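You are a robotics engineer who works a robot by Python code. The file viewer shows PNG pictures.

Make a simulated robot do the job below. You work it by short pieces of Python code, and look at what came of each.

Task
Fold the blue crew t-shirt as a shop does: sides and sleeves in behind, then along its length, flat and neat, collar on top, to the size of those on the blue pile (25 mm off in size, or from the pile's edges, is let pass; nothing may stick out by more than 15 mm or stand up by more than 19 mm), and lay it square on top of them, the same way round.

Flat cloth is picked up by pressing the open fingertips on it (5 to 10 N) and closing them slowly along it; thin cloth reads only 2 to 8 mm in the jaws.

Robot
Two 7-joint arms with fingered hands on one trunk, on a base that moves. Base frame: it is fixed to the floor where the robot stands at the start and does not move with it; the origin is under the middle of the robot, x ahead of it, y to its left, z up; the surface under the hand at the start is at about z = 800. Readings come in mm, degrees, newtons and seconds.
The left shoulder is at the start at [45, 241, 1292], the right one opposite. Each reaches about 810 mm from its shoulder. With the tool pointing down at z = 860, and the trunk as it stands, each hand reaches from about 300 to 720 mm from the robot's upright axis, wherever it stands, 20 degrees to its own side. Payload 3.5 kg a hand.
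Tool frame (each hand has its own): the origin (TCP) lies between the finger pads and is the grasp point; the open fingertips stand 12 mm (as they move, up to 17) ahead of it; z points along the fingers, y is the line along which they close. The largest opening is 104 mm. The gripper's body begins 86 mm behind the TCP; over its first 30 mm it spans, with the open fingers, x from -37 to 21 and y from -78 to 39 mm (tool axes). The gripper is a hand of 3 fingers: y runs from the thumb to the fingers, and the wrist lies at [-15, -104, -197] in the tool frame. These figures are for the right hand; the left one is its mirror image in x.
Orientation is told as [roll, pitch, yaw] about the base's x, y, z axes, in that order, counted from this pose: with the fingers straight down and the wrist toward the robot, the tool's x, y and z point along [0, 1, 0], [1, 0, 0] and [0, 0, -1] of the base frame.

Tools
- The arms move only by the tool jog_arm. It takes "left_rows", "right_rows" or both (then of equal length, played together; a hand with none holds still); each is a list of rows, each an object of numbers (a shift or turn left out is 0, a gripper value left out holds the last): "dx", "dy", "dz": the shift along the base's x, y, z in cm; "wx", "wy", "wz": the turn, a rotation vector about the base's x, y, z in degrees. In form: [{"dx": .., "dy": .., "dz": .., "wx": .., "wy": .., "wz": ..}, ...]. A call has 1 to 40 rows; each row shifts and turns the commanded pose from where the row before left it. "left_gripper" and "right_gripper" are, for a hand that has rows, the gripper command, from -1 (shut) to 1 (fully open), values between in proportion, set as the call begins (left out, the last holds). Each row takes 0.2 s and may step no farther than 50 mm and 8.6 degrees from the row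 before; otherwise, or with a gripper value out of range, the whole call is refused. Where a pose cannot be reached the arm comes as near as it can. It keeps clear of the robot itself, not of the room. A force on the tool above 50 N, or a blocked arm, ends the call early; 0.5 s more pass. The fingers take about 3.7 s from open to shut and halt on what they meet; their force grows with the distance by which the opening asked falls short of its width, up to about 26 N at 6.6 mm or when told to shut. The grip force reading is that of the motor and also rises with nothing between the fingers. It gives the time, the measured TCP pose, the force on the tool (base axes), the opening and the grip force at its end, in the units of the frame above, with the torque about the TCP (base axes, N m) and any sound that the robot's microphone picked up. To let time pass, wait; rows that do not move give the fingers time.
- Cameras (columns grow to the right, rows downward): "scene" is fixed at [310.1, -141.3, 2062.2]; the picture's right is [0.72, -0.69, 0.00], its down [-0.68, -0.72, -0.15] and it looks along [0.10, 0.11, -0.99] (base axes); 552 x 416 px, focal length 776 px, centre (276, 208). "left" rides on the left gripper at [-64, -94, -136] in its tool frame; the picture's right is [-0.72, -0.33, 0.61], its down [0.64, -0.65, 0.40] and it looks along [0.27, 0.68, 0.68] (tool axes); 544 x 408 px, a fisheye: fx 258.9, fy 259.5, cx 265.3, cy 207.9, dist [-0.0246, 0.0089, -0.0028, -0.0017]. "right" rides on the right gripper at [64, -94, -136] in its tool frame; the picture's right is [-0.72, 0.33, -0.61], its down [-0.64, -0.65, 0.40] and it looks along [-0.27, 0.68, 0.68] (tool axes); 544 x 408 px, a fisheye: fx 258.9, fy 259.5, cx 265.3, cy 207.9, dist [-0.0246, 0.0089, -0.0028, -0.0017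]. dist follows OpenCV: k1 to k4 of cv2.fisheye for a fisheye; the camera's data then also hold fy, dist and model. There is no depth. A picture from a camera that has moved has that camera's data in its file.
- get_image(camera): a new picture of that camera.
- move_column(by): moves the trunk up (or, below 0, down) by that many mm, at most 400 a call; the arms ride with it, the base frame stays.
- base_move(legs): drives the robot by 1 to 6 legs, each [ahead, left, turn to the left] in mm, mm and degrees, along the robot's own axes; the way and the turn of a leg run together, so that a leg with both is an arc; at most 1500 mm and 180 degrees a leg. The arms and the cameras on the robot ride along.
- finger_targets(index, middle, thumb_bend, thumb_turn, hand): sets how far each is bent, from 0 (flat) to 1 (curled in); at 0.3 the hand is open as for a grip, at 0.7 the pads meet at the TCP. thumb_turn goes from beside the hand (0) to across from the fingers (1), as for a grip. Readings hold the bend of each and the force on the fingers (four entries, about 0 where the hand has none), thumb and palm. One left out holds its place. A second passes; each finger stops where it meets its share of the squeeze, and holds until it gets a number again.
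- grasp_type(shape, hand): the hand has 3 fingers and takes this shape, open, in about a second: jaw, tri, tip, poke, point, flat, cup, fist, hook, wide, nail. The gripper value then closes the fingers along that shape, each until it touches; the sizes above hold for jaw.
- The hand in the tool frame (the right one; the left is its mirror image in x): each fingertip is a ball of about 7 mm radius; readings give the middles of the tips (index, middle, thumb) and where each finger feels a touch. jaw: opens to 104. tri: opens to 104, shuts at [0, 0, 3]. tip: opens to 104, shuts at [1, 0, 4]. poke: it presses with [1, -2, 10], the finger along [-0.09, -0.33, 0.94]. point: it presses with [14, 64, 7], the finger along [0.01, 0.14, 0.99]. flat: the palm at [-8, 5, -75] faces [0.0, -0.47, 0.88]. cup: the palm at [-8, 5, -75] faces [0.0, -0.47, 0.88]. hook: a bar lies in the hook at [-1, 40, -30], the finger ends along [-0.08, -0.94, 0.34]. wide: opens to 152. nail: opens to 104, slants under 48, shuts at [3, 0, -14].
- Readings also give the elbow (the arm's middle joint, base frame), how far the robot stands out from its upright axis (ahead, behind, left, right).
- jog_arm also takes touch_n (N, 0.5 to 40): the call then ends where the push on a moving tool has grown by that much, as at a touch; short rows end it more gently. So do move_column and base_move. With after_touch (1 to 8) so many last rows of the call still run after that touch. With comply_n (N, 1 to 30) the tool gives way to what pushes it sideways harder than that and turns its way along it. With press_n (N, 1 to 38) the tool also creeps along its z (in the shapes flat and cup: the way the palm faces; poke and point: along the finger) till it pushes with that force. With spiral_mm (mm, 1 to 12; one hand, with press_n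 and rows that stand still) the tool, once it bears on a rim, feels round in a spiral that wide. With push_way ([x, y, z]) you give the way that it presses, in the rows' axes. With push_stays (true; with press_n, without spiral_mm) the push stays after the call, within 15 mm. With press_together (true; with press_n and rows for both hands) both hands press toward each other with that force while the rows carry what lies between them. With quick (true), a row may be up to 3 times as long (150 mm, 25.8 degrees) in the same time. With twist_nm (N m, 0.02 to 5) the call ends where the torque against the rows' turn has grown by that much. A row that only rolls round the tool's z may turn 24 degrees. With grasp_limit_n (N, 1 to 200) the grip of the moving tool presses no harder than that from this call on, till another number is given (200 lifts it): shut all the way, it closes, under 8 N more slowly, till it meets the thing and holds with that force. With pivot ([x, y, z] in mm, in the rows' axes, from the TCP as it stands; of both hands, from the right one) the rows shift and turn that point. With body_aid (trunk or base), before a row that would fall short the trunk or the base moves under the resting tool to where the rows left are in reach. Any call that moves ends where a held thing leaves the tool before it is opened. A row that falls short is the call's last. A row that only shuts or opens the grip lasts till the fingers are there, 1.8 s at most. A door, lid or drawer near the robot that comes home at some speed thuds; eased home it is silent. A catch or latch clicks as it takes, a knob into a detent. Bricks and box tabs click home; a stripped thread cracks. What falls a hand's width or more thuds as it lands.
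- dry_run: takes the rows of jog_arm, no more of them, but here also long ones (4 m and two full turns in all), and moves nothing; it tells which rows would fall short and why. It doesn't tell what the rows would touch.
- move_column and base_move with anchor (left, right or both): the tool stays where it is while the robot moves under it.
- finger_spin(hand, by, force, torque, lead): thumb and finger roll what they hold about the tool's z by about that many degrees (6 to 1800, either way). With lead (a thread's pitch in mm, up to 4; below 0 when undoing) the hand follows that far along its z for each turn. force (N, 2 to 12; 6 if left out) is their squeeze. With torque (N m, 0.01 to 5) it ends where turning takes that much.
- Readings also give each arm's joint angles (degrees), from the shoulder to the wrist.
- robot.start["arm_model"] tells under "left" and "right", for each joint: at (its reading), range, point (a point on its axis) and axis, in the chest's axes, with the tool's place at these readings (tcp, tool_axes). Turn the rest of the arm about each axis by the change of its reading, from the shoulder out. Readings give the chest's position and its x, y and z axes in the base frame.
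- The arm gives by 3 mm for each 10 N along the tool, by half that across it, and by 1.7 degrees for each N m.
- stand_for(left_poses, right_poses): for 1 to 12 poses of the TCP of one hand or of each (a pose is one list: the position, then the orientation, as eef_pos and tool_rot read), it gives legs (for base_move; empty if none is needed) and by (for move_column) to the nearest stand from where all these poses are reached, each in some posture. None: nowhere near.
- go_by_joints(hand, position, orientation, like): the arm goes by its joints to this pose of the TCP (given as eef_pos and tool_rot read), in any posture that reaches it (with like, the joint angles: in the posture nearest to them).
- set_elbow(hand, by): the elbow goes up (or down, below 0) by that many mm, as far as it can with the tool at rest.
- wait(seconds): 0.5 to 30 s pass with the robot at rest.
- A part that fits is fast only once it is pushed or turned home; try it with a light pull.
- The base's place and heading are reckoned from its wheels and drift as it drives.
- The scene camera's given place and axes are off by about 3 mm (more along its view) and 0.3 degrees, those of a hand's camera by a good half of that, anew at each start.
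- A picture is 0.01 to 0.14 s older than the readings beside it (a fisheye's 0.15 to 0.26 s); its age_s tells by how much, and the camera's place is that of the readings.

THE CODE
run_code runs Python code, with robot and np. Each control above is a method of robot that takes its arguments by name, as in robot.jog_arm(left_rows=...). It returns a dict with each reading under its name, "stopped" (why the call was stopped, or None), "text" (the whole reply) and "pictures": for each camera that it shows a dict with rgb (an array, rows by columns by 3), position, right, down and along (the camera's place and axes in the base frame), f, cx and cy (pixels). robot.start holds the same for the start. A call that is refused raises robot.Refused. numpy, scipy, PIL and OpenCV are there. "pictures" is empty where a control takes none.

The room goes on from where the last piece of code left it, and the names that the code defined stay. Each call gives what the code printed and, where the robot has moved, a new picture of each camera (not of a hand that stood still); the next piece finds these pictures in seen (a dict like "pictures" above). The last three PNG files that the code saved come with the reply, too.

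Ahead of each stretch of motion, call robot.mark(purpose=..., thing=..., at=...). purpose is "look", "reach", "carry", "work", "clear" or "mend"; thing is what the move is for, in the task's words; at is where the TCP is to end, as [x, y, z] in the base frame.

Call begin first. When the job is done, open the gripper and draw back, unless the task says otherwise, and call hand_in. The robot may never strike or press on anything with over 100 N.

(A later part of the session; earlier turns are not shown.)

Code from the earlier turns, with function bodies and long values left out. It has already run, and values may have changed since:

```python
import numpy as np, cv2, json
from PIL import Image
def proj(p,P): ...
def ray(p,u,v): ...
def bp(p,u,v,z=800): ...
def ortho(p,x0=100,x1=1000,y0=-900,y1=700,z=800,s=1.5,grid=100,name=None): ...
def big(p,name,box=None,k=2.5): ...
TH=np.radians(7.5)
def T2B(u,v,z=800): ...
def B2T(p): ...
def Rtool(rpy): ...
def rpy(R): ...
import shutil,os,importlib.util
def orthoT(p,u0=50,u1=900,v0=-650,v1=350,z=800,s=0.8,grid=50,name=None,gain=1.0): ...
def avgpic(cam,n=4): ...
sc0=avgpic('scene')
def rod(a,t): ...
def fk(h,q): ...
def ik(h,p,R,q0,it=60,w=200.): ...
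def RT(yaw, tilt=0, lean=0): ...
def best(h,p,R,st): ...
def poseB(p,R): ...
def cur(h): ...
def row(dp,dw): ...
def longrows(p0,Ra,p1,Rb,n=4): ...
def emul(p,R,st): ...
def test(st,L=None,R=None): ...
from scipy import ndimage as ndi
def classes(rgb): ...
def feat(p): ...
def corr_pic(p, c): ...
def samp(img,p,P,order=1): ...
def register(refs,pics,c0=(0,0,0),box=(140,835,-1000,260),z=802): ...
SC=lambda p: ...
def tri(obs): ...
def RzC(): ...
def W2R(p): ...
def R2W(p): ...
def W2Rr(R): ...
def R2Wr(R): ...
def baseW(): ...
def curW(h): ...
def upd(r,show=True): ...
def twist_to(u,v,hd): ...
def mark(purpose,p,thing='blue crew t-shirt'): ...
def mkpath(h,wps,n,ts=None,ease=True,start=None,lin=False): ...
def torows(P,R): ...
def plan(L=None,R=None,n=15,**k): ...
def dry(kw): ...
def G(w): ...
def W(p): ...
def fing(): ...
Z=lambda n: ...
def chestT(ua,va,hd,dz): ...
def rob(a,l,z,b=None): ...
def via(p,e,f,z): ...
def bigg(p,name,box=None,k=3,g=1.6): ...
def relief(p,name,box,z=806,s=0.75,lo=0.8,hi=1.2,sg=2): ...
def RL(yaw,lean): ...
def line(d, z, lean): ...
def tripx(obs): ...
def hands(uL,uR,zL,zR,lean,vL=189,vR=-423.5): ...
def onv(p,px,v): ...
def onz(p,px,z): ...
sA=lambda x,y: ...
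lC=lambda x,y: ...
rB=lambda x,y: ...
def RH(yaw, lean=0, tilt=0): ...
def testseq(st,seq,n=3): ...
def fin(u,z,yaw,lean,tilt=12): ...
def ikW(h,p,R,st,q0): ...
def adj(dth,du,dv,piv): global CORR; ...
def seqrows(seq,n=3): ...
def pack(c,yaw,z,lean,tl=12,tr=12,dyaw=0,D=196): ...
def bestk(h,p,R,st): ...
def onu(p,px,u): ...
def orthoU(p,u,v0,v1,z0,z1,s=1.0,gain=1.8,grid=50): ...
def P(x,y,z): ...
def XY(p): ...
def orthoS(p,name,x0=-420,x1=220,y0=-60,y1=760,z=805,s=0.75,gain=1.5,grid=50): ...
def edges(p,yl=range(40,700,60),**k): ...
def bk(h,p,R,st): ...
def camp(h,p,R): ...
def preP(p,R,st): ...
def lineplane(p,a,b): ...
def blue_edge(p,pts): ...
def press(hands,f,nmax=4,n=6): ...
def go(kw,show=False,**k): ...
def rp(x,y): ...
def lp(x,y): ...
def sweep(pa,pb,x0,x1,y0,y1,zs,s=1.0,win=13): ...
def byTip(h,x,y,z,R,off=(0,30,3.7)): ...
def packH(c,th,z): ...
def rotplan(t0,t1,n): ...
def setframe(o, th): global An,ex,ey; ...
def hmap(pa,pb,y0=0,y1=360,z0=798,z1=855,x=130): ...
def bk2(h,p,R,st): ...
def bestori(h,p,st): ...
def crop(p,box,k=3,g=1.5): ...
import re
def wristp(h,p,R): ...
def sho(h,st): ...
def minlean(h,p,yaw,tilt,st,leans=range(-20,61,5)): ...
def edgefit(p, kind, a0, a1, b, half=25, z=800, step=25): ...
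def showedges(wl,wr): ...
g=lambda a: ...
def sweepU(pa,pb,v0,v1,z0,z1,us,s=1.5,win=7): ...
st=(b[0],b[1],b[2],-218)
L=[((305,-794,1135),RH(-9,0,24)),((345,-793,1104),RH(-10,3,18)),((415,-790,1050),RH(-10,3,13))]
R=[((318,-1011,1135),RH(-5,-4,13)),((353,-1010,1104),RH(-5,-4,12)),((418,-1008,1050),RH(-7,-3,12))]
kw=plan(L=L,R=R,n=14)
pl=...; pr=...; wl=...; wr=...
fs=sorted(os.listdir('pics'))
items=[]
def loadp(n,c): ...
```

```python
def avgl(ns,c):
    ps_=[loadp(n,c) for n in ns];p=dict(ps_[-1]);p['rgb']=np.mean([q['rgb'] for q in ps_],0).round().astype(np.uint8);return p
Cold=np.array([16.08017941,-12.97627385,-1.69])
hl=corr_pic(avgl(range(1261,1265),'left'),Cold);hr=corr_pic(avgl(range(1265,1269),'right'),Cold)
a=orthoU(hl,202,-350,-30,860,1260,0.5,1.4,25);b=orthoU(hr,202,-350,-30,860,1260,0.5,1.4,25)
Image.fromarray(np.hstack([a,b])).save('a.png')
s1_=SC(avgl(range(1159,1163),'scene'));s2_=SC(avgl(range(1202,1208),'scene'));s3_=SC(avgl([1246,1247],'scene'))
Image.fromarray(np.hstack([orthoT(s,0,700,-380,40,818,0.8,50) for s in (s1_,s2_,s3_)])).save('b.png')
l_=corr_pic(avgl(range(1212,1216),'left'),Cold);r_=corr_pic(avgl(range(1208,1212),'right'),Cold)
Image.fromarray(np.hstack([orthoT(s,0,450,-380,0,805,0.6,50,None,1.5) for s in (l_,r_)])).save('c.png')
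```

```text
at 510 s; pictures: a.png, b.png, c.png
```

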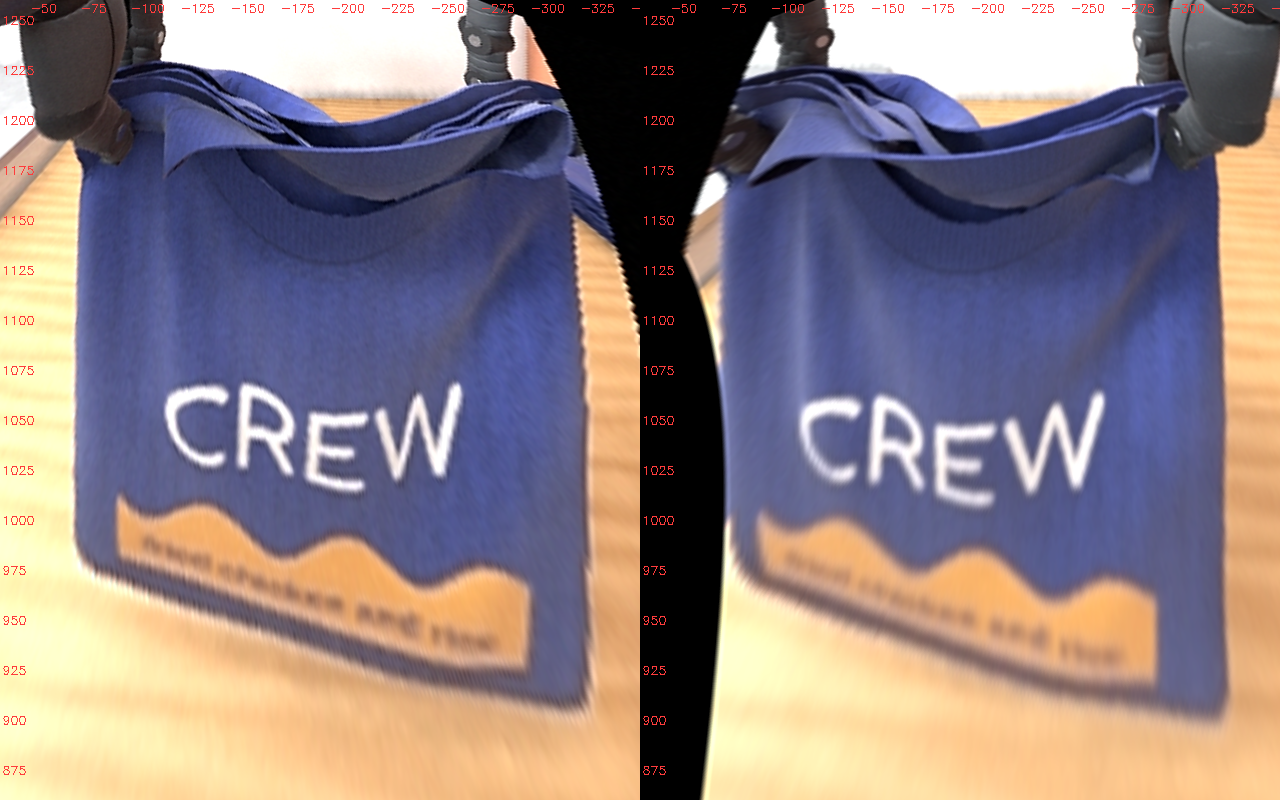

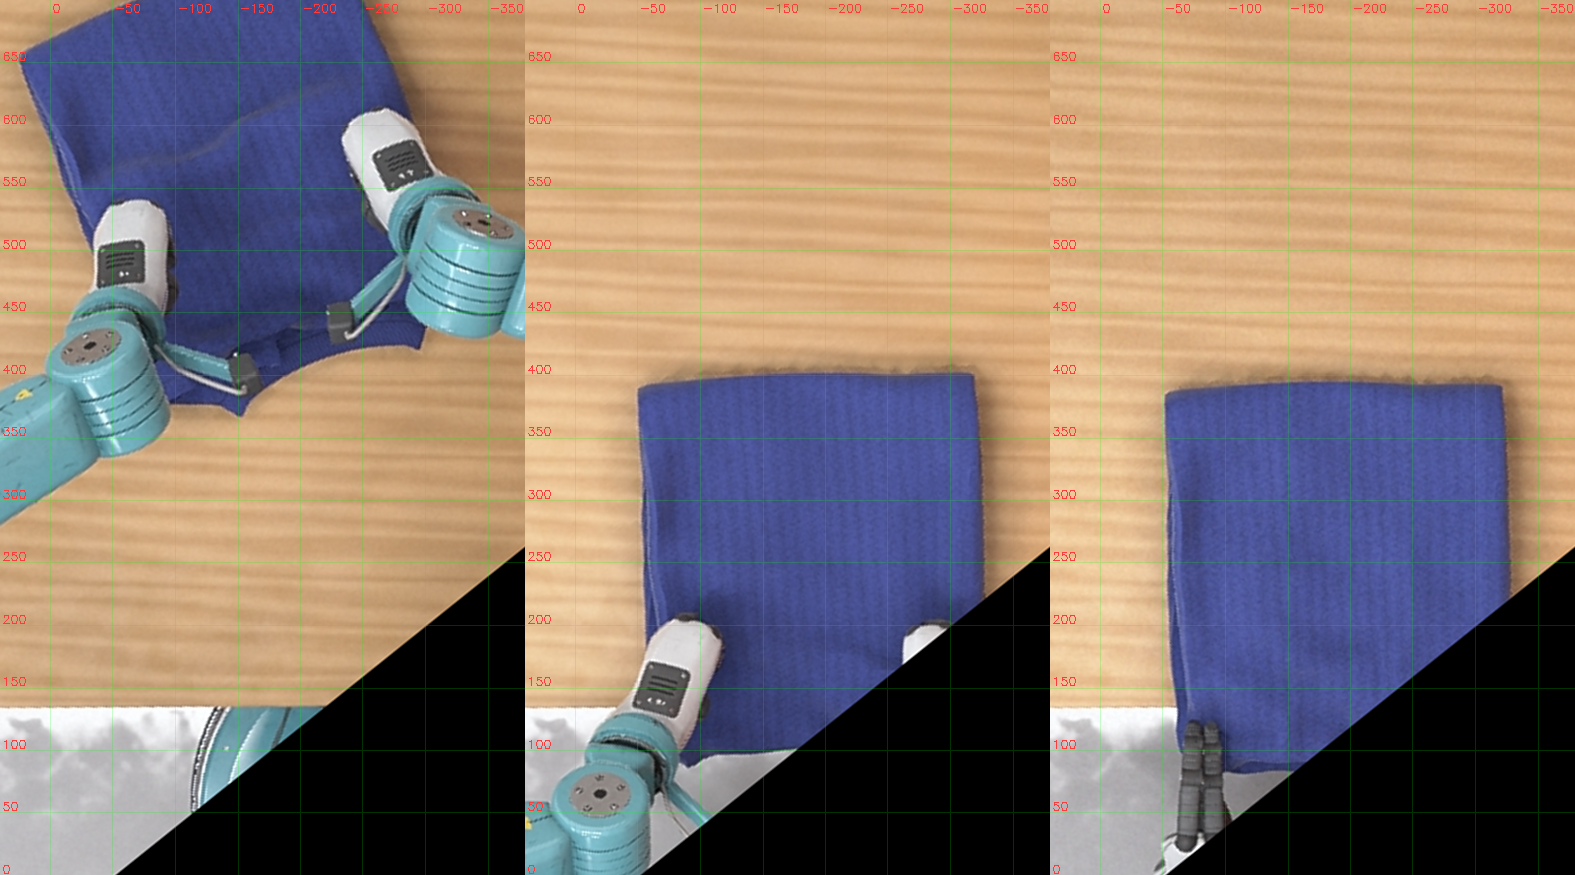

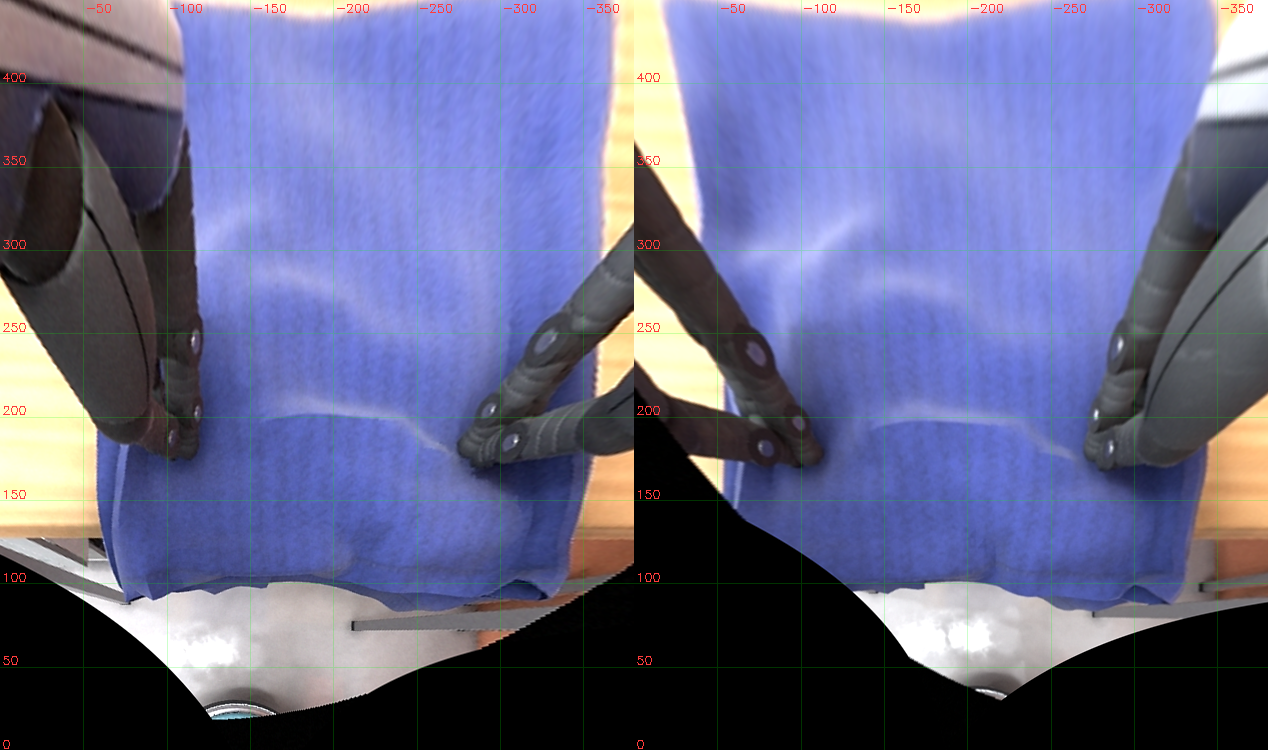

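```python
print('band BR',tripx([(wl,(520,272.5)),(wr,(91.5,374.5))]))
print('band TR',tripx([(wl,(501.5,251)),(wr,(105.5,344))]))
print('W',tripx([(wl,(469,222.5)),(wr,(117.5,296))]))
def sweepT(pa,pb,u0,u1,v0,v1,zs,s=1.0,win=7):
    us=np.arange(u1,u0,-s);vs=np.arange(v1,v0,-s);U,V=np.meshgrid(us,vs,indexing='ij');C=[]
    X=U*np.cos(TH)-V*np.sin(TH);Y=U*np.sin(TH)+V*np.cos(TH)
    G_=[np.log(p['rgb'].astype(np.float32).mean(2)+5) for p in (pa,pb)]
    for z in zs:
        im=[]
        for p,g0 in zip((pa,pb),G_):
            uv=proj(p,np.stack([X,Y,np.full_like(X,z)],-1)).astype(np.float32)
            g=cv2.remap(g0,uv[...,0]-0.5,uv[...,1]-0.5,cv2.INTER_LINEAR)
            im.append(ndi.gaussian_filter(g,1)-ndi.gaussian_filter(g,5))
        f=lambda a:ndi.gaussian_filter(a,win)
        C.append(f(im[0]*im[1])/np.sqrt(f(im[0]**2)*f(im[1]**2)+1e-12))
    C=np.array(C);return us,vs,np.array(zs)[C.argmax(0)],C.max(0)
def ptab(us,vs,Zm,Cm,di=10,dj=15,th=0.55,off=800):
    print('   v',' '.join('%4d'%-vs[j] for j in range(5,len(vs),dj)))
    for i in range(5,len(us),di): print('%4d'%us[i],' '.join('%4d'%(Zm[i,j]-off) if Cm[i,j]>th else '   .' for j in range(5,len(vs),dj)))
ptab(*sweepT(wl,wr,245,400,-1040,-830,np.arange(840,1020,1.5),win=6))
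# the flat shirt at the start: collar tips to the band
orthoT(SC(sc0),380,850,-420,0,802,0.5,25,'a.png')
bigg(pl,'l.png',(330,200,544,408),4,1.6);bigg(pr,'r.png',(0,260,220,408),4,1.6)
```

```text
band BR (array([ 270.3, -987.2,  895.2]), [array([1.1, 0.1]), array([-0.1, -1.5])])
band TR (array([ 309.6, -986.6,  903.2]), [array([ 0., -0.]), array([ 0., -0.])])
W (array([ 359.6, -966.9,  938.5]), [array([0.4, 0.1]), array([ 0.1, -0.6])])
   v  835  850  865  880  895  910  925  940  955  970  985 1000 1015 1030
 395    .    .    .    .  133    .    .    .  130    .  131   98  203  218
 385   40    .    .    .    .    .  172    .    .  187  113  101    .  202
 375   49    .    .    .  158  157    .    .    .    .    .  160    .  160
 365    .    .    .    .  158    .    .  125    .  113  107    .    .   76
 355    .    .    .    .    .    .    .  119  119  113  109  119   82   76
 345    .    .    .  118    .    .  116  113  115  112  110  103   83   70
 335    .    .    .  116  130  125  115  110  113  112  110  107  115    .
 325    .    .    .    .    .  109  103  110    .  112  107  107    .    .
 315    .    .    .    .   64  106  103  103   91   76  104  101  107  100
 305    .    .    .    .   65  104  103  104   89   79  100   98    .   95
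 295    .    .    .    .    .    .  104  106   94   76   95   95    .   89
 285    .    .    .    .    .  113  104  121  118    .   92   92    .    .
 275    .    .    .    .    .  103  107  116  115  104   89   89    .  218
 265    .    .    .    .    .    .  103  112  113  107    .  218  208  197
 255    .    .    .    .    .    .    .  104  109  107  211  199  188  176
at 510 s; pictures: a.png, l.png, r.png
```

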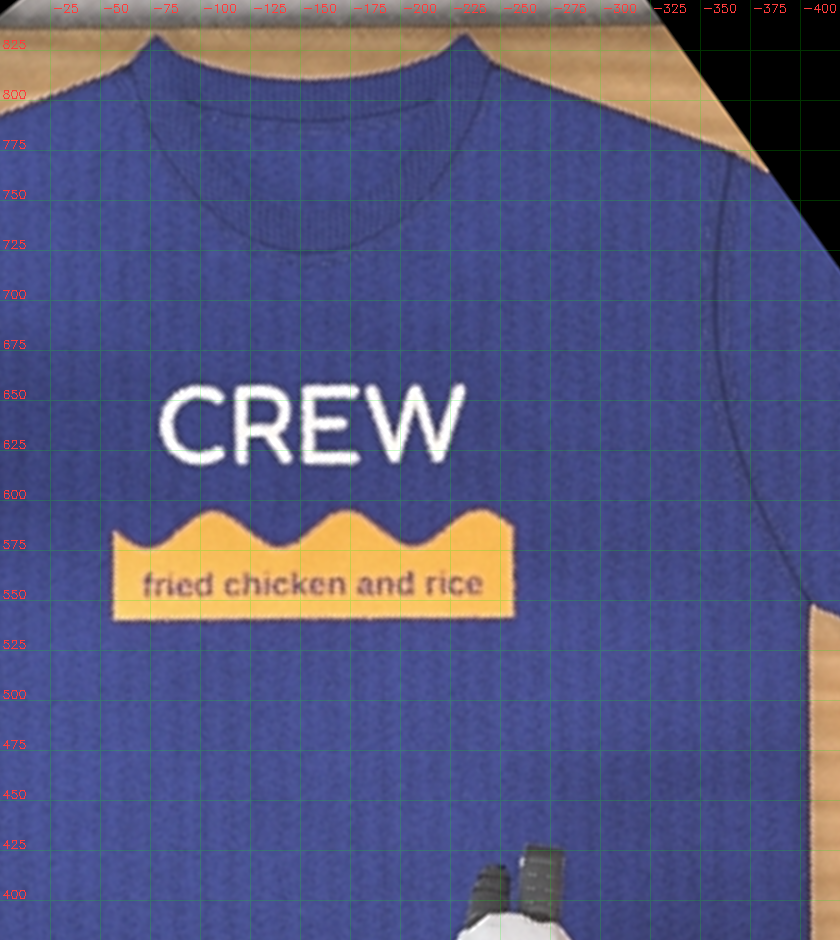

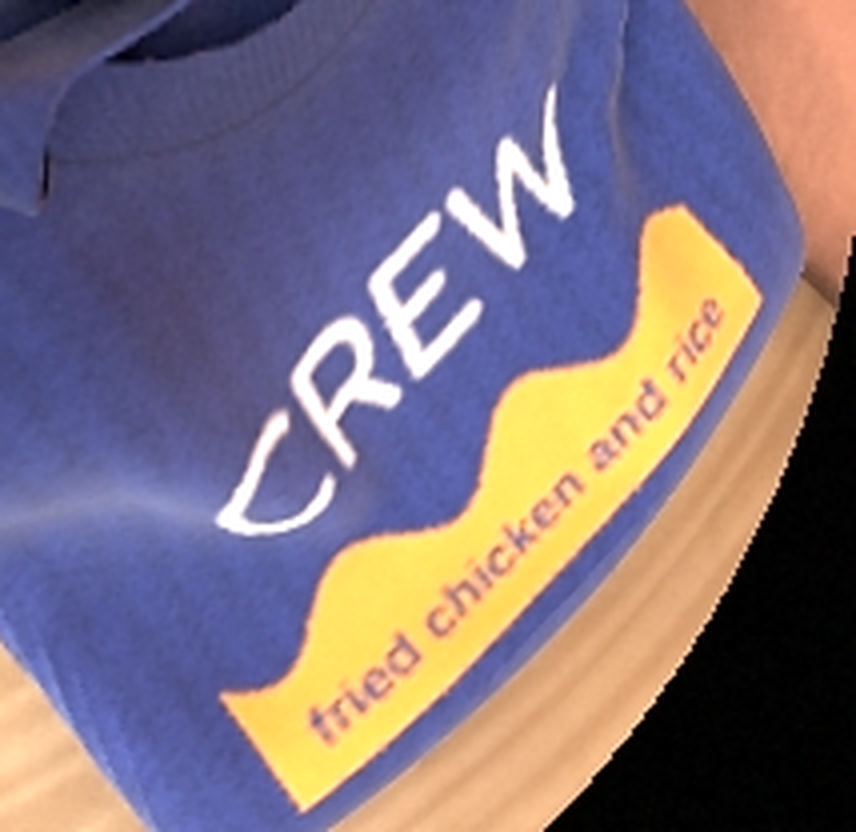

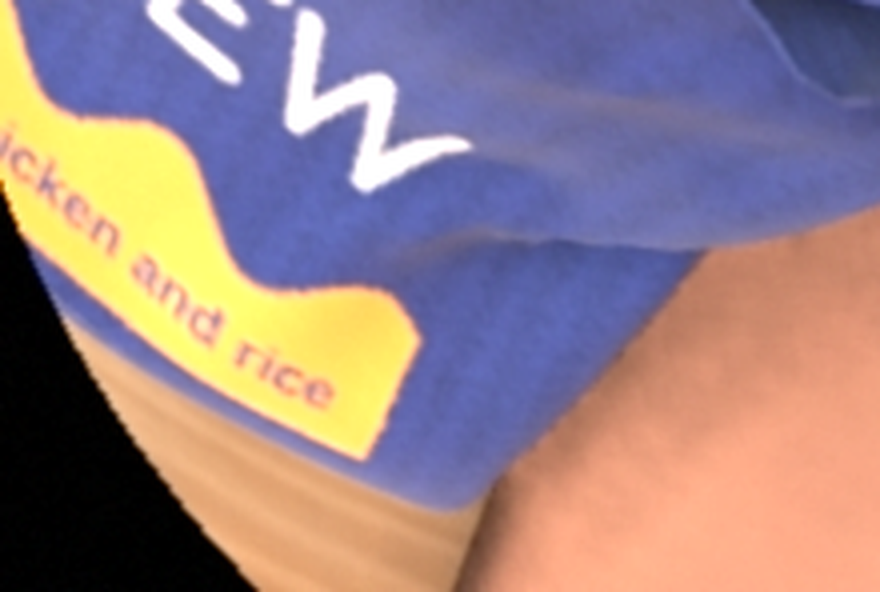

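```python
print({ln:round(bk2('right',(482,-1006,1036),RH(-10,ln,14),st)[1],1) for ln in (-5,0,5,10)},{ln:round(bk2('left',(480,-788,1036),RH(-10,ln,13),st)[1],1) for ln in (-10,-5,0,5)})
L=[((480,-788,1036),RH(-10,-3,13))];R=[((482,-1006,1036),RH(-10,6,14))]
kw=plan(L=L,R=R,n=10)
if dry(kw):
    mark('carry',(481,-897,1036))
    r=go(kw,True)
    pl=avgpic('left',6);pr=avgpic('right',6);wl,wr=W(pl),W(pr)
    a=orthoT(wl,240,440,-1080,-700,880,0.35,25,None,1.5);b=orthoT(wr,240,440,-1080,-700,880,0.35,25,None,1.5)
    Image.fromarray(np.vstack([a,b])).save('a.png');bigg(pl,'l.png',None,2,1.4);bigg(pr,'r.png',None,2,1.4)
    print(B2T(np.array(wl['position'])),B2T(np.array(wr['position'])))
    ptab(*sweepT(wl,wr,285,440,-1040,-830,np.arange(840,1020,1.5),win=6))
```

```text
{-5: np.float64(22.3), 0: np.float64(7.9), 5: np.float64(0.2), 10: np.float64(0.1)} {-10: np.float64(4.9), -5: np.float64(0.1), 0: np.float64(0.2), 5: np.float64(0.1)}
left_rows max step 8.1 0.7
right_rows max step 8.0 1.2
every row is in reach
t 512.9 stopped None baseW [ -28.9 -346.5  -33. ] chest [  50. -398. 1074.] pitch 14.9
  left [ 479.3 -787.5 1035.5] rot [-12.9   3.4 -10. ] F [ 0.6 -0.4 -0.4] w 0.0 gf 26.4 elb [ 360. -443. 1167.] q [125 -16 -91  38  77 -83  81]
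  right [  482.2 -1005.7  1035.9] rot [-13.8  -6.  -10. ] F [ 0.3  0.3 -0.5] w 0.0 gf 25.7 elb [ 142. -828. 1105.] q [108  17 -42  36  48 -73 -18]
[ 390.30734044 -805.14233123 1186.4       ] [ 393.93236561 -894.70079924 1141.9       ]
   v  835  850  865  880  895  910  925  940  955  970  985 1000 1015 1030
 435    .    .    .    .    .  155    .  100  100  157  104  170  166  175
 425    .    .    .    .    .    .    .    .    .  152  149  154  158  152
 415    .    .    .    .    .    .  182  124  127  118  142    .  142  134
 405    .    .    .    .    .    .  181  121  122  118  130  124  119  122
 395    .    .    .    .    .    .  121  116  118  115  115  115  112  116
 385    .    .    .    .    .    .  172  112  112  110  107   98  110  104
 375    .    .    .    .    .    .  169  107  109  106  101  100    .    .
 365    .    .    .    .    .    .    .    .    .  116  106   95    .    .
 355    .    .    .    .    .    .    .    .   88   74   52    .    .  218
 345    .    .    .    .    .    .    .    .   82   76   56    .  218  214
 335    .    .    .    .    .    .    .    .    .   62    .    .    .    .
 325    .    .    .    .    .    .    .    .    .    .    .    .    .    .
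 315    .    .    .    .    .    .    .    .    .    .    .    .    .    .
 305    .    .    .    .    .    .    .    .    .    .    .    .    .    .
 295    .    .    .    .    .    .    .    .    .    .    .    .    .    .
at 514 s; pictures: scene, right, left, a.png, l.png, r.png
```

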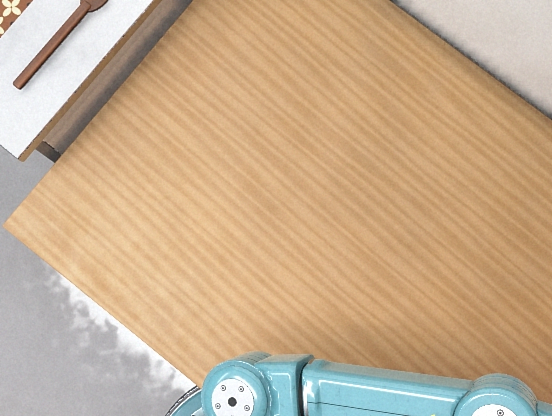

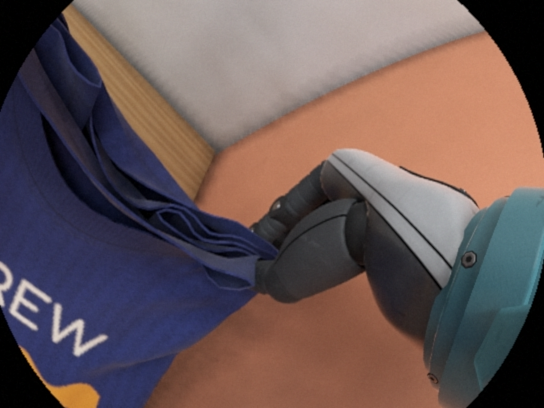

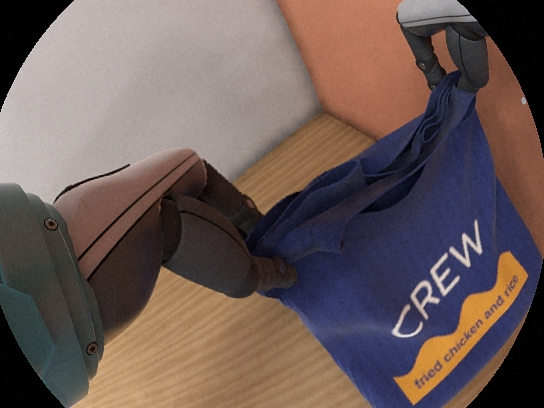

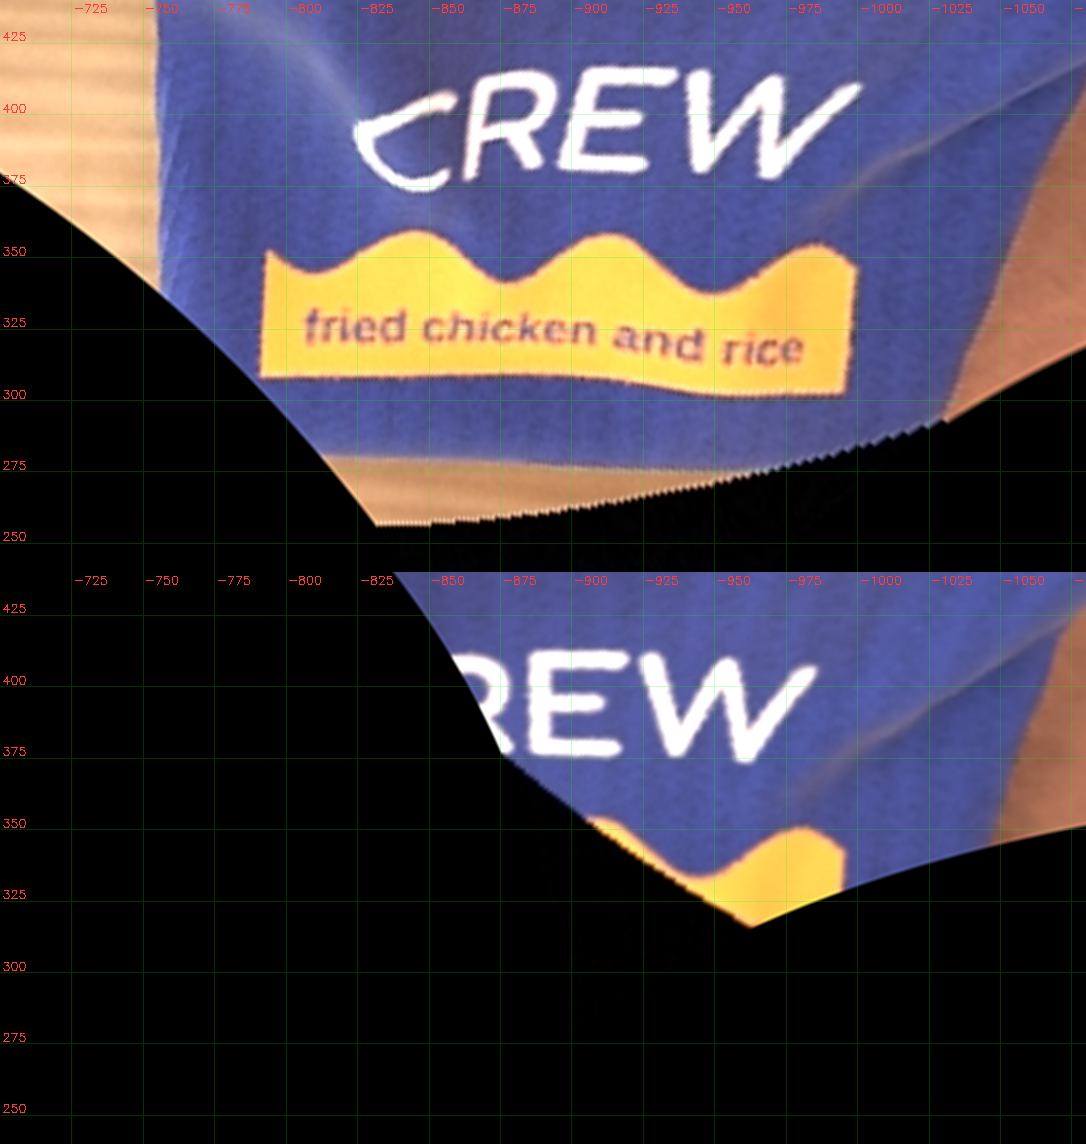

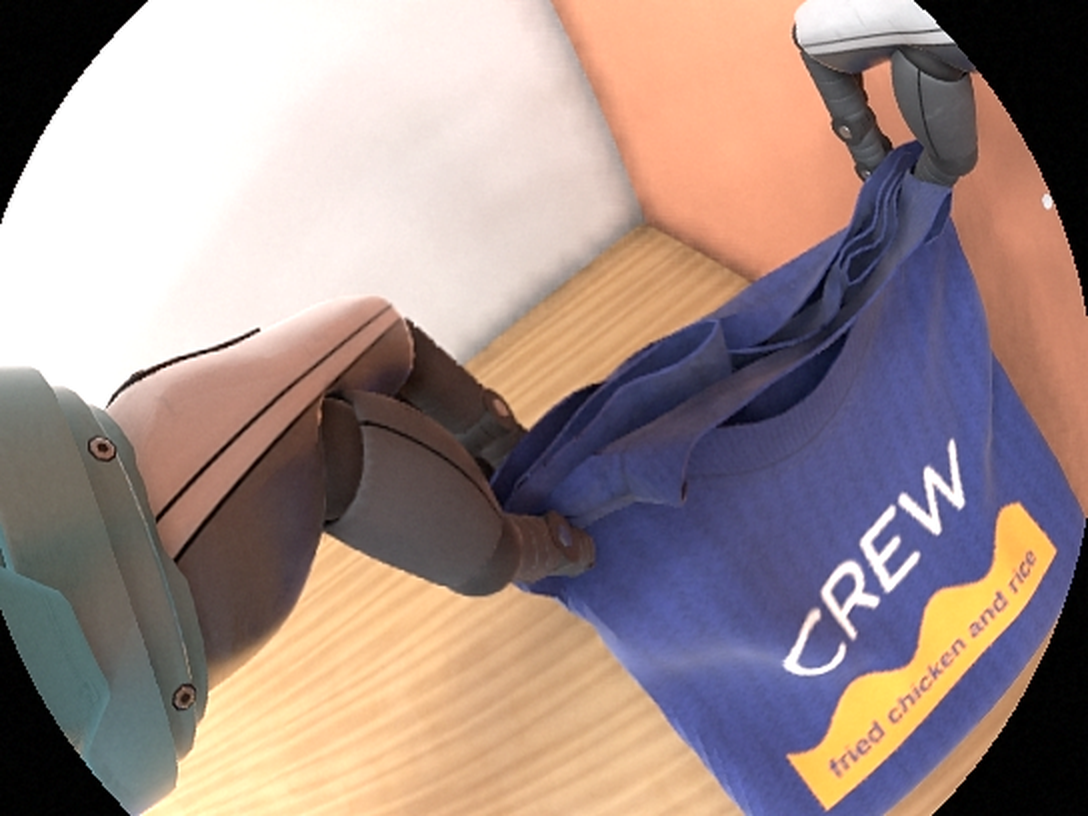

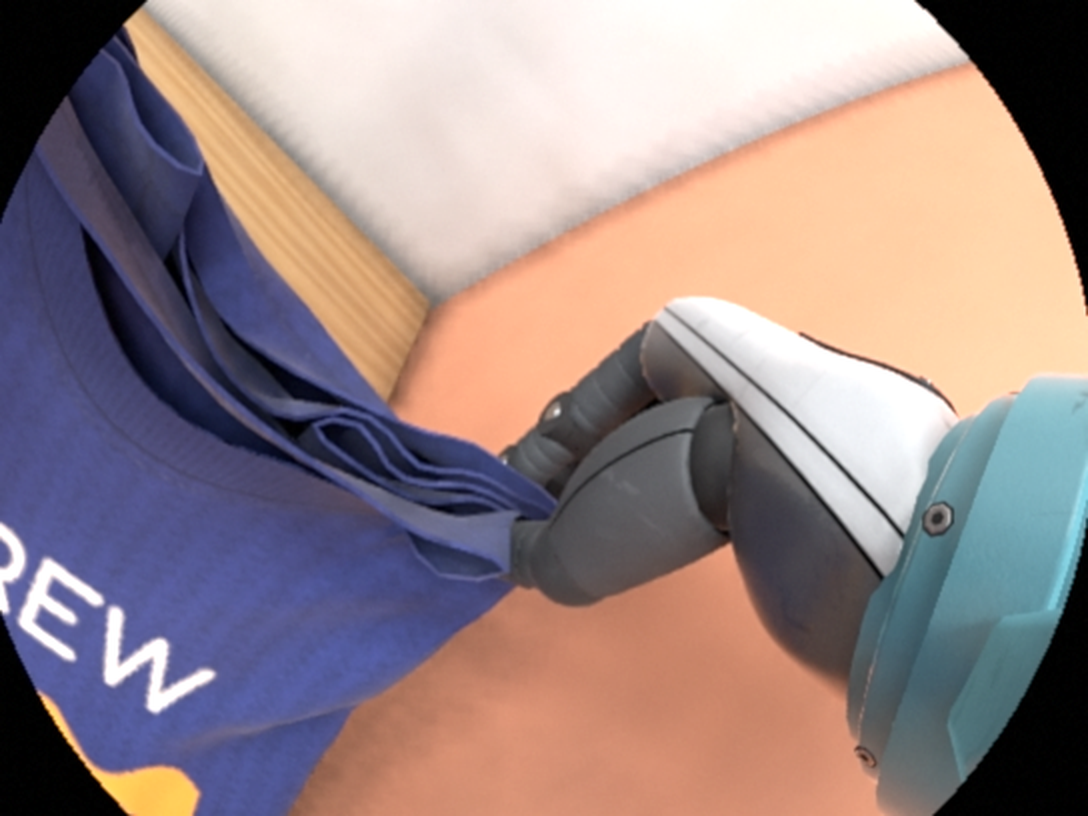

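```python
L=[((526,-788,992),RH(-10,-2,13)),((549,-788,938),RH(-10,0,13))]
R=[((528,-1006,992),RH(-13,15,14)),((551,-1006,938),RH(-14,19,14))]
for i in (0,1): print(np.linalg.norm(camp('left',*L[i])-camp('right',*R[i])).round(),[(lambda z:(z[0].round(),round(z[1],1)))(bk2(h,*w[i],st)) for h,w in (('left',L),('right',R))])
kw=plan(L=L,R=R,n=12)
if dry(kw):
    mark('carry',(550,-897,938))
    r=go(kw,True)
    pl=avgpic('left',6);pr=avgpic('right',6);wl,wr=W(pl),W(pr)
    a=orthoT(wl,340,540,-1080,-700,880,0.35,25,None,1.5);b=orthoT(wr,340,540,-1080,-700,880,0.35,25,None,1.5)
    Image.fromarray(np.vstack([a,b])).save('a.png');bigg(pl,'l.png',None,2,1.4);bigg(pr,'r.png',None,2,1.4)
    print(B2T(np.array(wl['position'])),B2T(np.array(wr['position'])))
    ptab(*sweepT(wl,wr,400,540,-1040,-800,np.arange(840,960,1.5),win=6))
```

```text
103.0 [(array([116., -17., -88.,  27.,  69., -76.,  74.]), np.float64(0.1)), (array([113.,  19., -93.,  34.,  84., -44.,  -4.]), np.float64(0.3))]
105.0 [(array([110., -15., -91.,  30.,  64., -71.,  77.]), np.float64(0.2)), (array([107.,  17., -95.,  32.,  82., -34.,   0.]), np.float64(0.2))]
left_rows max step 12.4 0.4
right_rows max step 12.4 1.8
every row is in reach
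t 516.4 stopped None baseW [ -28.9 -346.5  -33. ] chest [  50. -398. 1074.] pitch 14.9
  left [ 549.6 -788.1  937.9] rot [-12.9  -0.3 -10.1] F [ 0.7 -0.2  0. ] w 0.0 gf 26.0 elb [ 385. -442. 1109.] q [113 -13 -96  35  68 -70  80]
  right [  550.9 -1006.6   938.7] rot [-14.  -18.8 -14.1] F [0.4 0.1 0.1] w 0.0 gf 26.0 elb [ 154. -816. 1035.] q [ 94  14 -42  36  40 -48  -8]
[ 450.98002337 -804.18027812 1083.7       ] [ 450.89924509 -883.8005863  1018.2       ]
   v  805  820  835  850  865  880  895  910  925  940  955  970  985 1000 1015 1030
 535    .    .    .  148  142  139  136  100  107  109  133  128  142   86    .    .
 525    .    .    .    .    .  140  137  103  107  134  133  134   94   88   83  109
 515    .    .    .    .    .    .   58   82  137  134  134  136   97   88  119  112
 505    .    .    .    .    .    .    .   86   88   88   88  100   92  130  118  112
 495    .    .    .    .    .    .    .   86   91   88   91  101   95  124  113  101
 485    .    .    .    .    .    .    .    .    .   86   94   97   98  101  115  104
 475    .    .    .    .    .    .    .    .   82   89   89    .  152  140  130  121
 465    .    .    .    .    .    .    .    .    .    .    .    .  152  142  131  119
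 455    .    .    .    .    .    .    .    .    .    .    .    .  155    .    .    .
 445    .    .    .    .    .    .    .    .    .    .    .    .  158  149  140  131
 435    .    .    .    .    .    .   85    .    .    .    .    .  158  151  142  133
 425    .    .    .    .    .    .    .    .    .    .    .    .  158  154  145  136
 415    .    .    .    .    .    .    .    .    .    .    .    .    .    .    .    .
 405    .    .    .    .    .    .    .    .    .    .    .    .    .    .    .    .
at 517 s; pictures: scene, right, left, a.png, l.png, r.png
```

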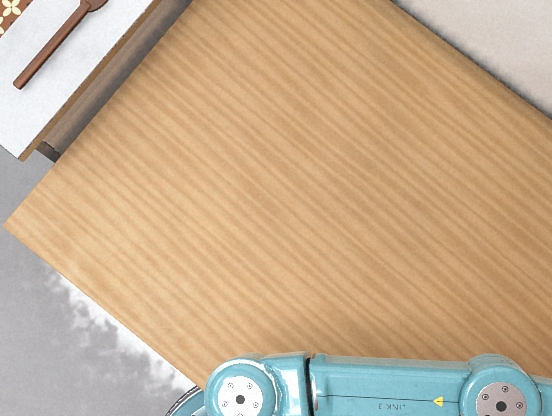

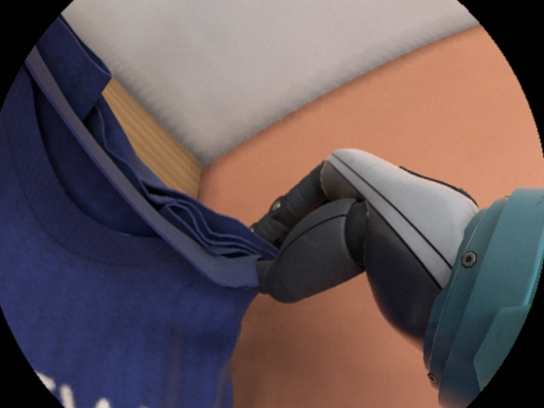

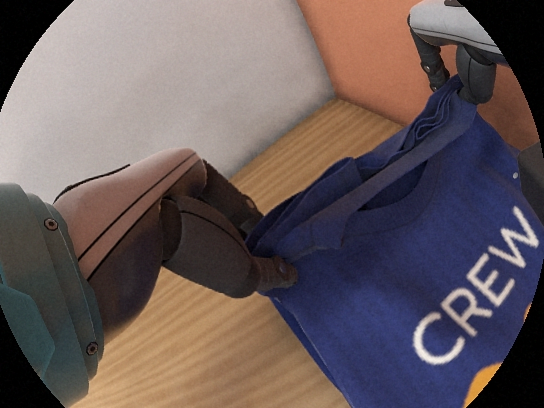

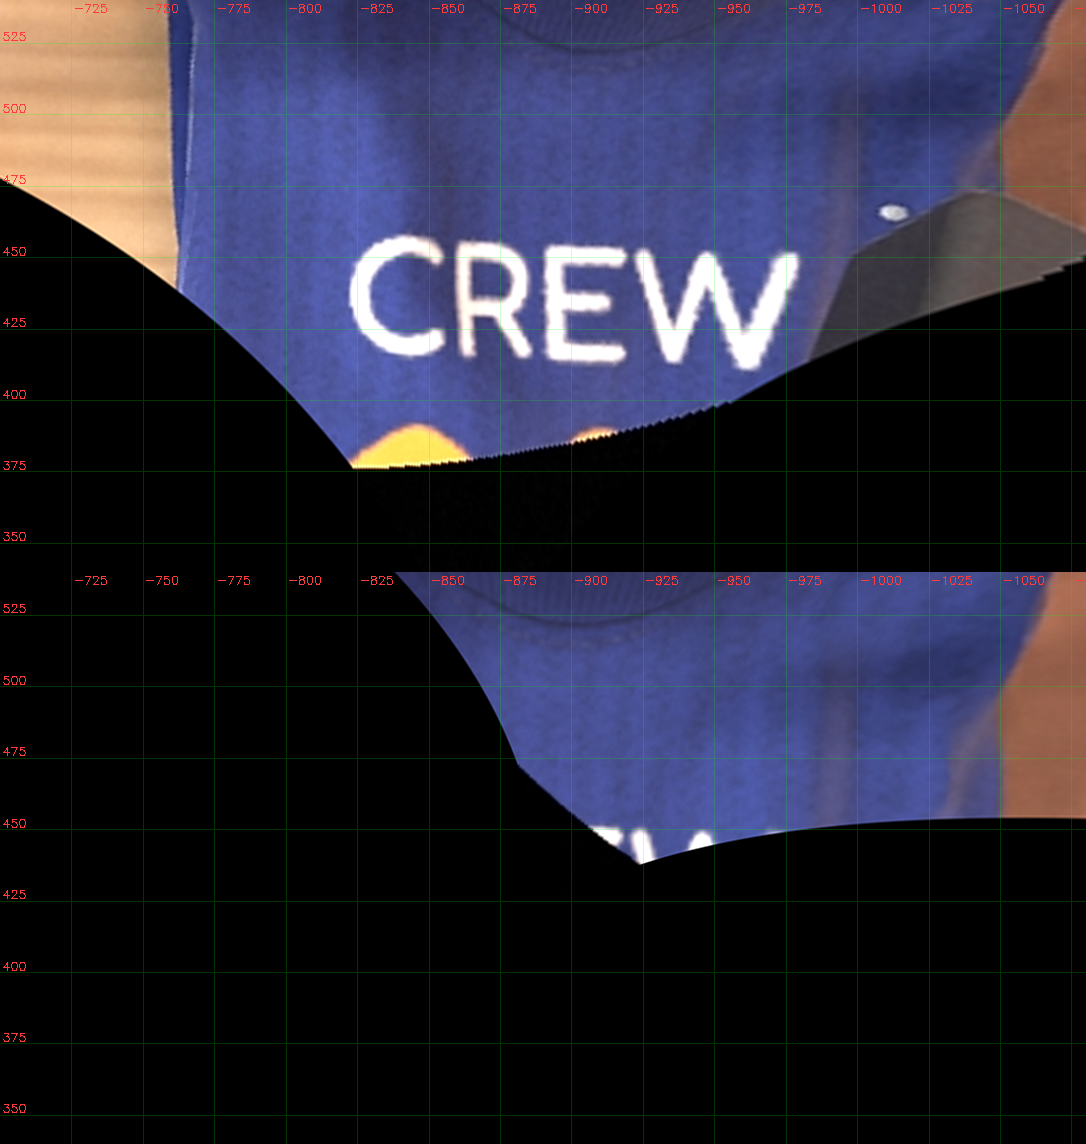

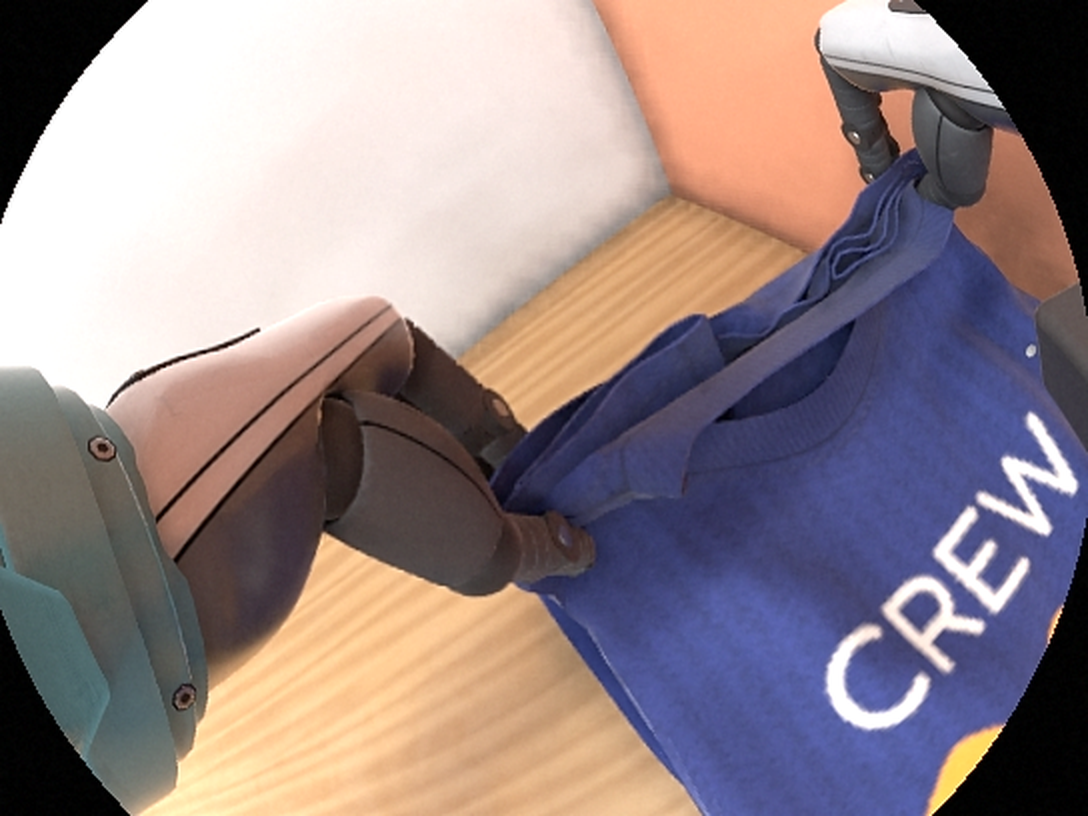

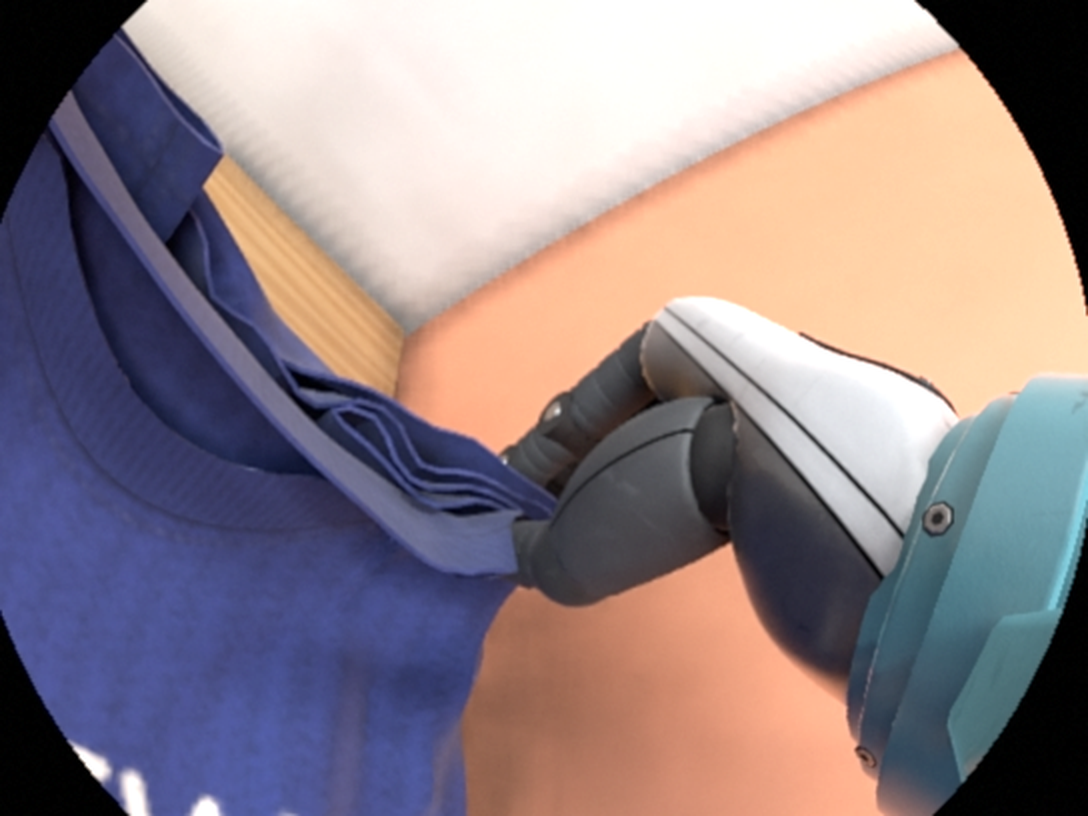

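```python
def byThumb(p,R,w=50): return (np.array(p,float)-R@np.array([0,-(w/2+7),3]),R)
L1_=[((557,-788,912),RH(-10,1,12))];R1_=[((558,-1005,913),RH(-14,20,14))]
L2_=[byThumb((556,-788,898),RH(-10,5,11))];R2_=[byThumb((556,-1002,898),RH(-17,29,14))]
L3_=[byThumb((605,-800,886),RH(-10,15,10))];R3_=[byThumb((605,-992,887),RH(-25,40,14))]
for l,r_ in ((L1_,R1_),(L2_,R2_),(L3_,R3_)):
    print(l[0][0],r_[0][0],np.linalg.norm(camp('left',*l[0])-camp('right',*r_[0])).round(),[(lambda z:(z[0].round(),round(z[1],1)))(bk2(h,*w[0],st)) for h,w in (('left',l),('right',r_))])
dry(seqrows([(L1_[0],R1_[0]),(L2_[0],R2_[0]),(L3_[0],R3_[0])]))
```

```text
(557, -788, 912) (558, -1005, 913) 101.0 [(array([107., -16., -92.,  27.,  62., -68.,  76.]), np.float64(0.3)), (array([104.,  15., -96.,  29.,  83., -30.,  -0.]), np.float64(0.2))]
[ 587.24056525 -792.92729695  903.72265915] [  581.62752665 -1009.07619399   916.05982714] 96.0 [(array([105., -21., -89.,  15.,  56., -61.,  70.]), np.float64(5.6)), (array([ 103.,   13., -102.,   26.,   73.,  -19.,   17.]), np.float64(0.2))]
[ 634.77745674 -804.7215881   897.13596317] [  625.82765086 -1000.91129927   909.79907246] 87.0 [(array([ 101.,  -21., -102.,    4.,   58.,  -49.,   70.]), np.float64(22.4)), (array([  99.,    1., -116.,   14.,   28.,  -14.,   79.]), np.float64(13.7))]
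left hand would fall short: row 7, 8, 9 (row 7: joint 2 at its end (1 is at the shoulder); short by 17.0 mm and 3.0 degrees; the last pose is in reach with the trunk moved by -50.0 mm; with body_aid the robot looks for a place from which the rows are in reach)
right hand would fall short: row 9 (row 9: the arm is stretched; short by 15.0 mm and 4.0 degrees; the last pose is in reach with the trunk moved by -150.0 mm; with body_aid the robot looks for a place from which the rows are in reach)
at 517 s; pictures: scene
```

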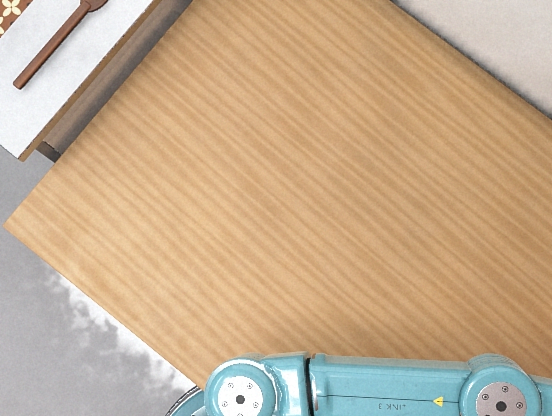

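```python
def scanT(h,p,ys,ls,ts,w=44):
    out=[]
    for y in ys:
        for t in ts:
            for ln in ls:
                P_,R_=byThumb(p,RH(y,ln,t),w)
                if np.linalg.norm(wristp(h,P_,R_)-sho(h,st))>655: continue
                q,e=bk2(h,P_,R_,st)
                if e<0.5: out.append((y,ln,t,int(q[3])));break
    return out
print('L mid',scanT('left',(558,-788,897),(-10,-20),range(0,41,5),(12,20)))
print('L end',scanT('left',(603,-800,886),(-10,-20,-30),range(0,41,5),(12,20,28)))
print('R end',scanT('right',(600,-992,887),(-15,-25,-35,-45),range(20,51,5),(5,15,25)))
```

```text
L mid [(-10, 10, 12, 28), (-10, 0, 20, 27), (-20, 5, 12, 17), (-20, 0, 20, 24)]
L end [(-10, 30, 12, 26), (-10, 15, 20, 18), (-10, 10, 28, 29), (-20, 20, 12, 19), (-20, 15, 20, 25), (-20, 10, 28, 25), (-30, 20, 12, 27), (-30, 15, 20, 21), (-30, 15, 28, 29)]
R end [(-15, 50, 15, 20), (-15, 50, 25, 21), (-25, 50, 5, 20), (-25, 50, 15, 19), (-35, 50, 5, 18)]
at 517 s; pictures: none, as the robot has not moved
```

```python
L1_=[((557,-788,914),RH(-10,3,13))];R1_=[((558,-1005,915),RH(-14,20,14))]
L2_=[byThumb((558,-788,898),RH(-12,11,15))];R2_=[byThumb((556,-1002,898),RH(-17,30,14))]
print(np.linalg.norm(camp('left',*L2_[0])-camp('right',*R2_[0])).round())
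if dry(seqrows([(L1_[0],R1_[0]),(L2_[0],R2_[0])])):
    mark('carry',(557,-897,914))
    r=go(plan(L=L1_,R=R1_,n=4))
    mark('clear',(585,-900,910))
    kw=plan(L=L2_,R=R2_,n=10)
    r=go(kw,True,left_gripper=G(50),right_gripper=G(50));fing()
    pl=avgpic('left',6);pr=avgpic('right',6);wl,wr=W(pl),W(pr)
    a=orthoT(wl,460,680,-1080,-700,878,0.35,25,None,1.5);b=orthoT(wr,460,680,-1080,-700,878,0.35,25,None,1.5)
    Image.fromarray(np.vstack([a,b])).save('a.png');bigg(pl,'l.png',None,2,1.5);bigg(pr,'r.png',None,2,1.5)
```

```text
105.0
every row is in reach
left_rows max step 8.0 0.9
right_rows max step 7.9 0.4
left_rows max step 4.0 1.1
right_rows max step 2.9 1.3
t 521.3 stopped None baseW [ -28.9 -346.5  -33. ] chest [  50. -398. 1075.] pitch 14.8
  left [ 588.  -793.7  907. ] rot [-15.  -10.9 -11.9] F [ 0.6  0.9 -0.2] w 50.4 gf 0.0 elb [ 405. -428. 1076.] q [106  -8 -94  42  49 -63  87]
  right [  581.  -1009.5   916.5] rot [-13.8 -30.3 -16.6] F [ 0.6  0.3 -0.2] w 50.4 gf 0.0 elb [ 158. -806. 1007.] q [ 89  12 -42  35  31 -32   1]
  left tips [[-5.5, 31.3, 4.7], [10.4, 32.1, 3.8], [0.1, -33.0, 3.1]] ff [0.0, 0.0, 0.1, 0.0, 0.0, 0.0] {'left_touch': [None, None, [-4.1, -42.6, 12.0]]}
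  right tips [[5.6, 32.1, 4.0], [-12.0, 32.5, 3.9], [-0.6, -33.0, 2.6]] ff [0.1, 0.0, 0.0, 0.0, 0.0, 0.0] {}
at 521 s; pictures: scene, right, left, a.png, l.png, r.png
```

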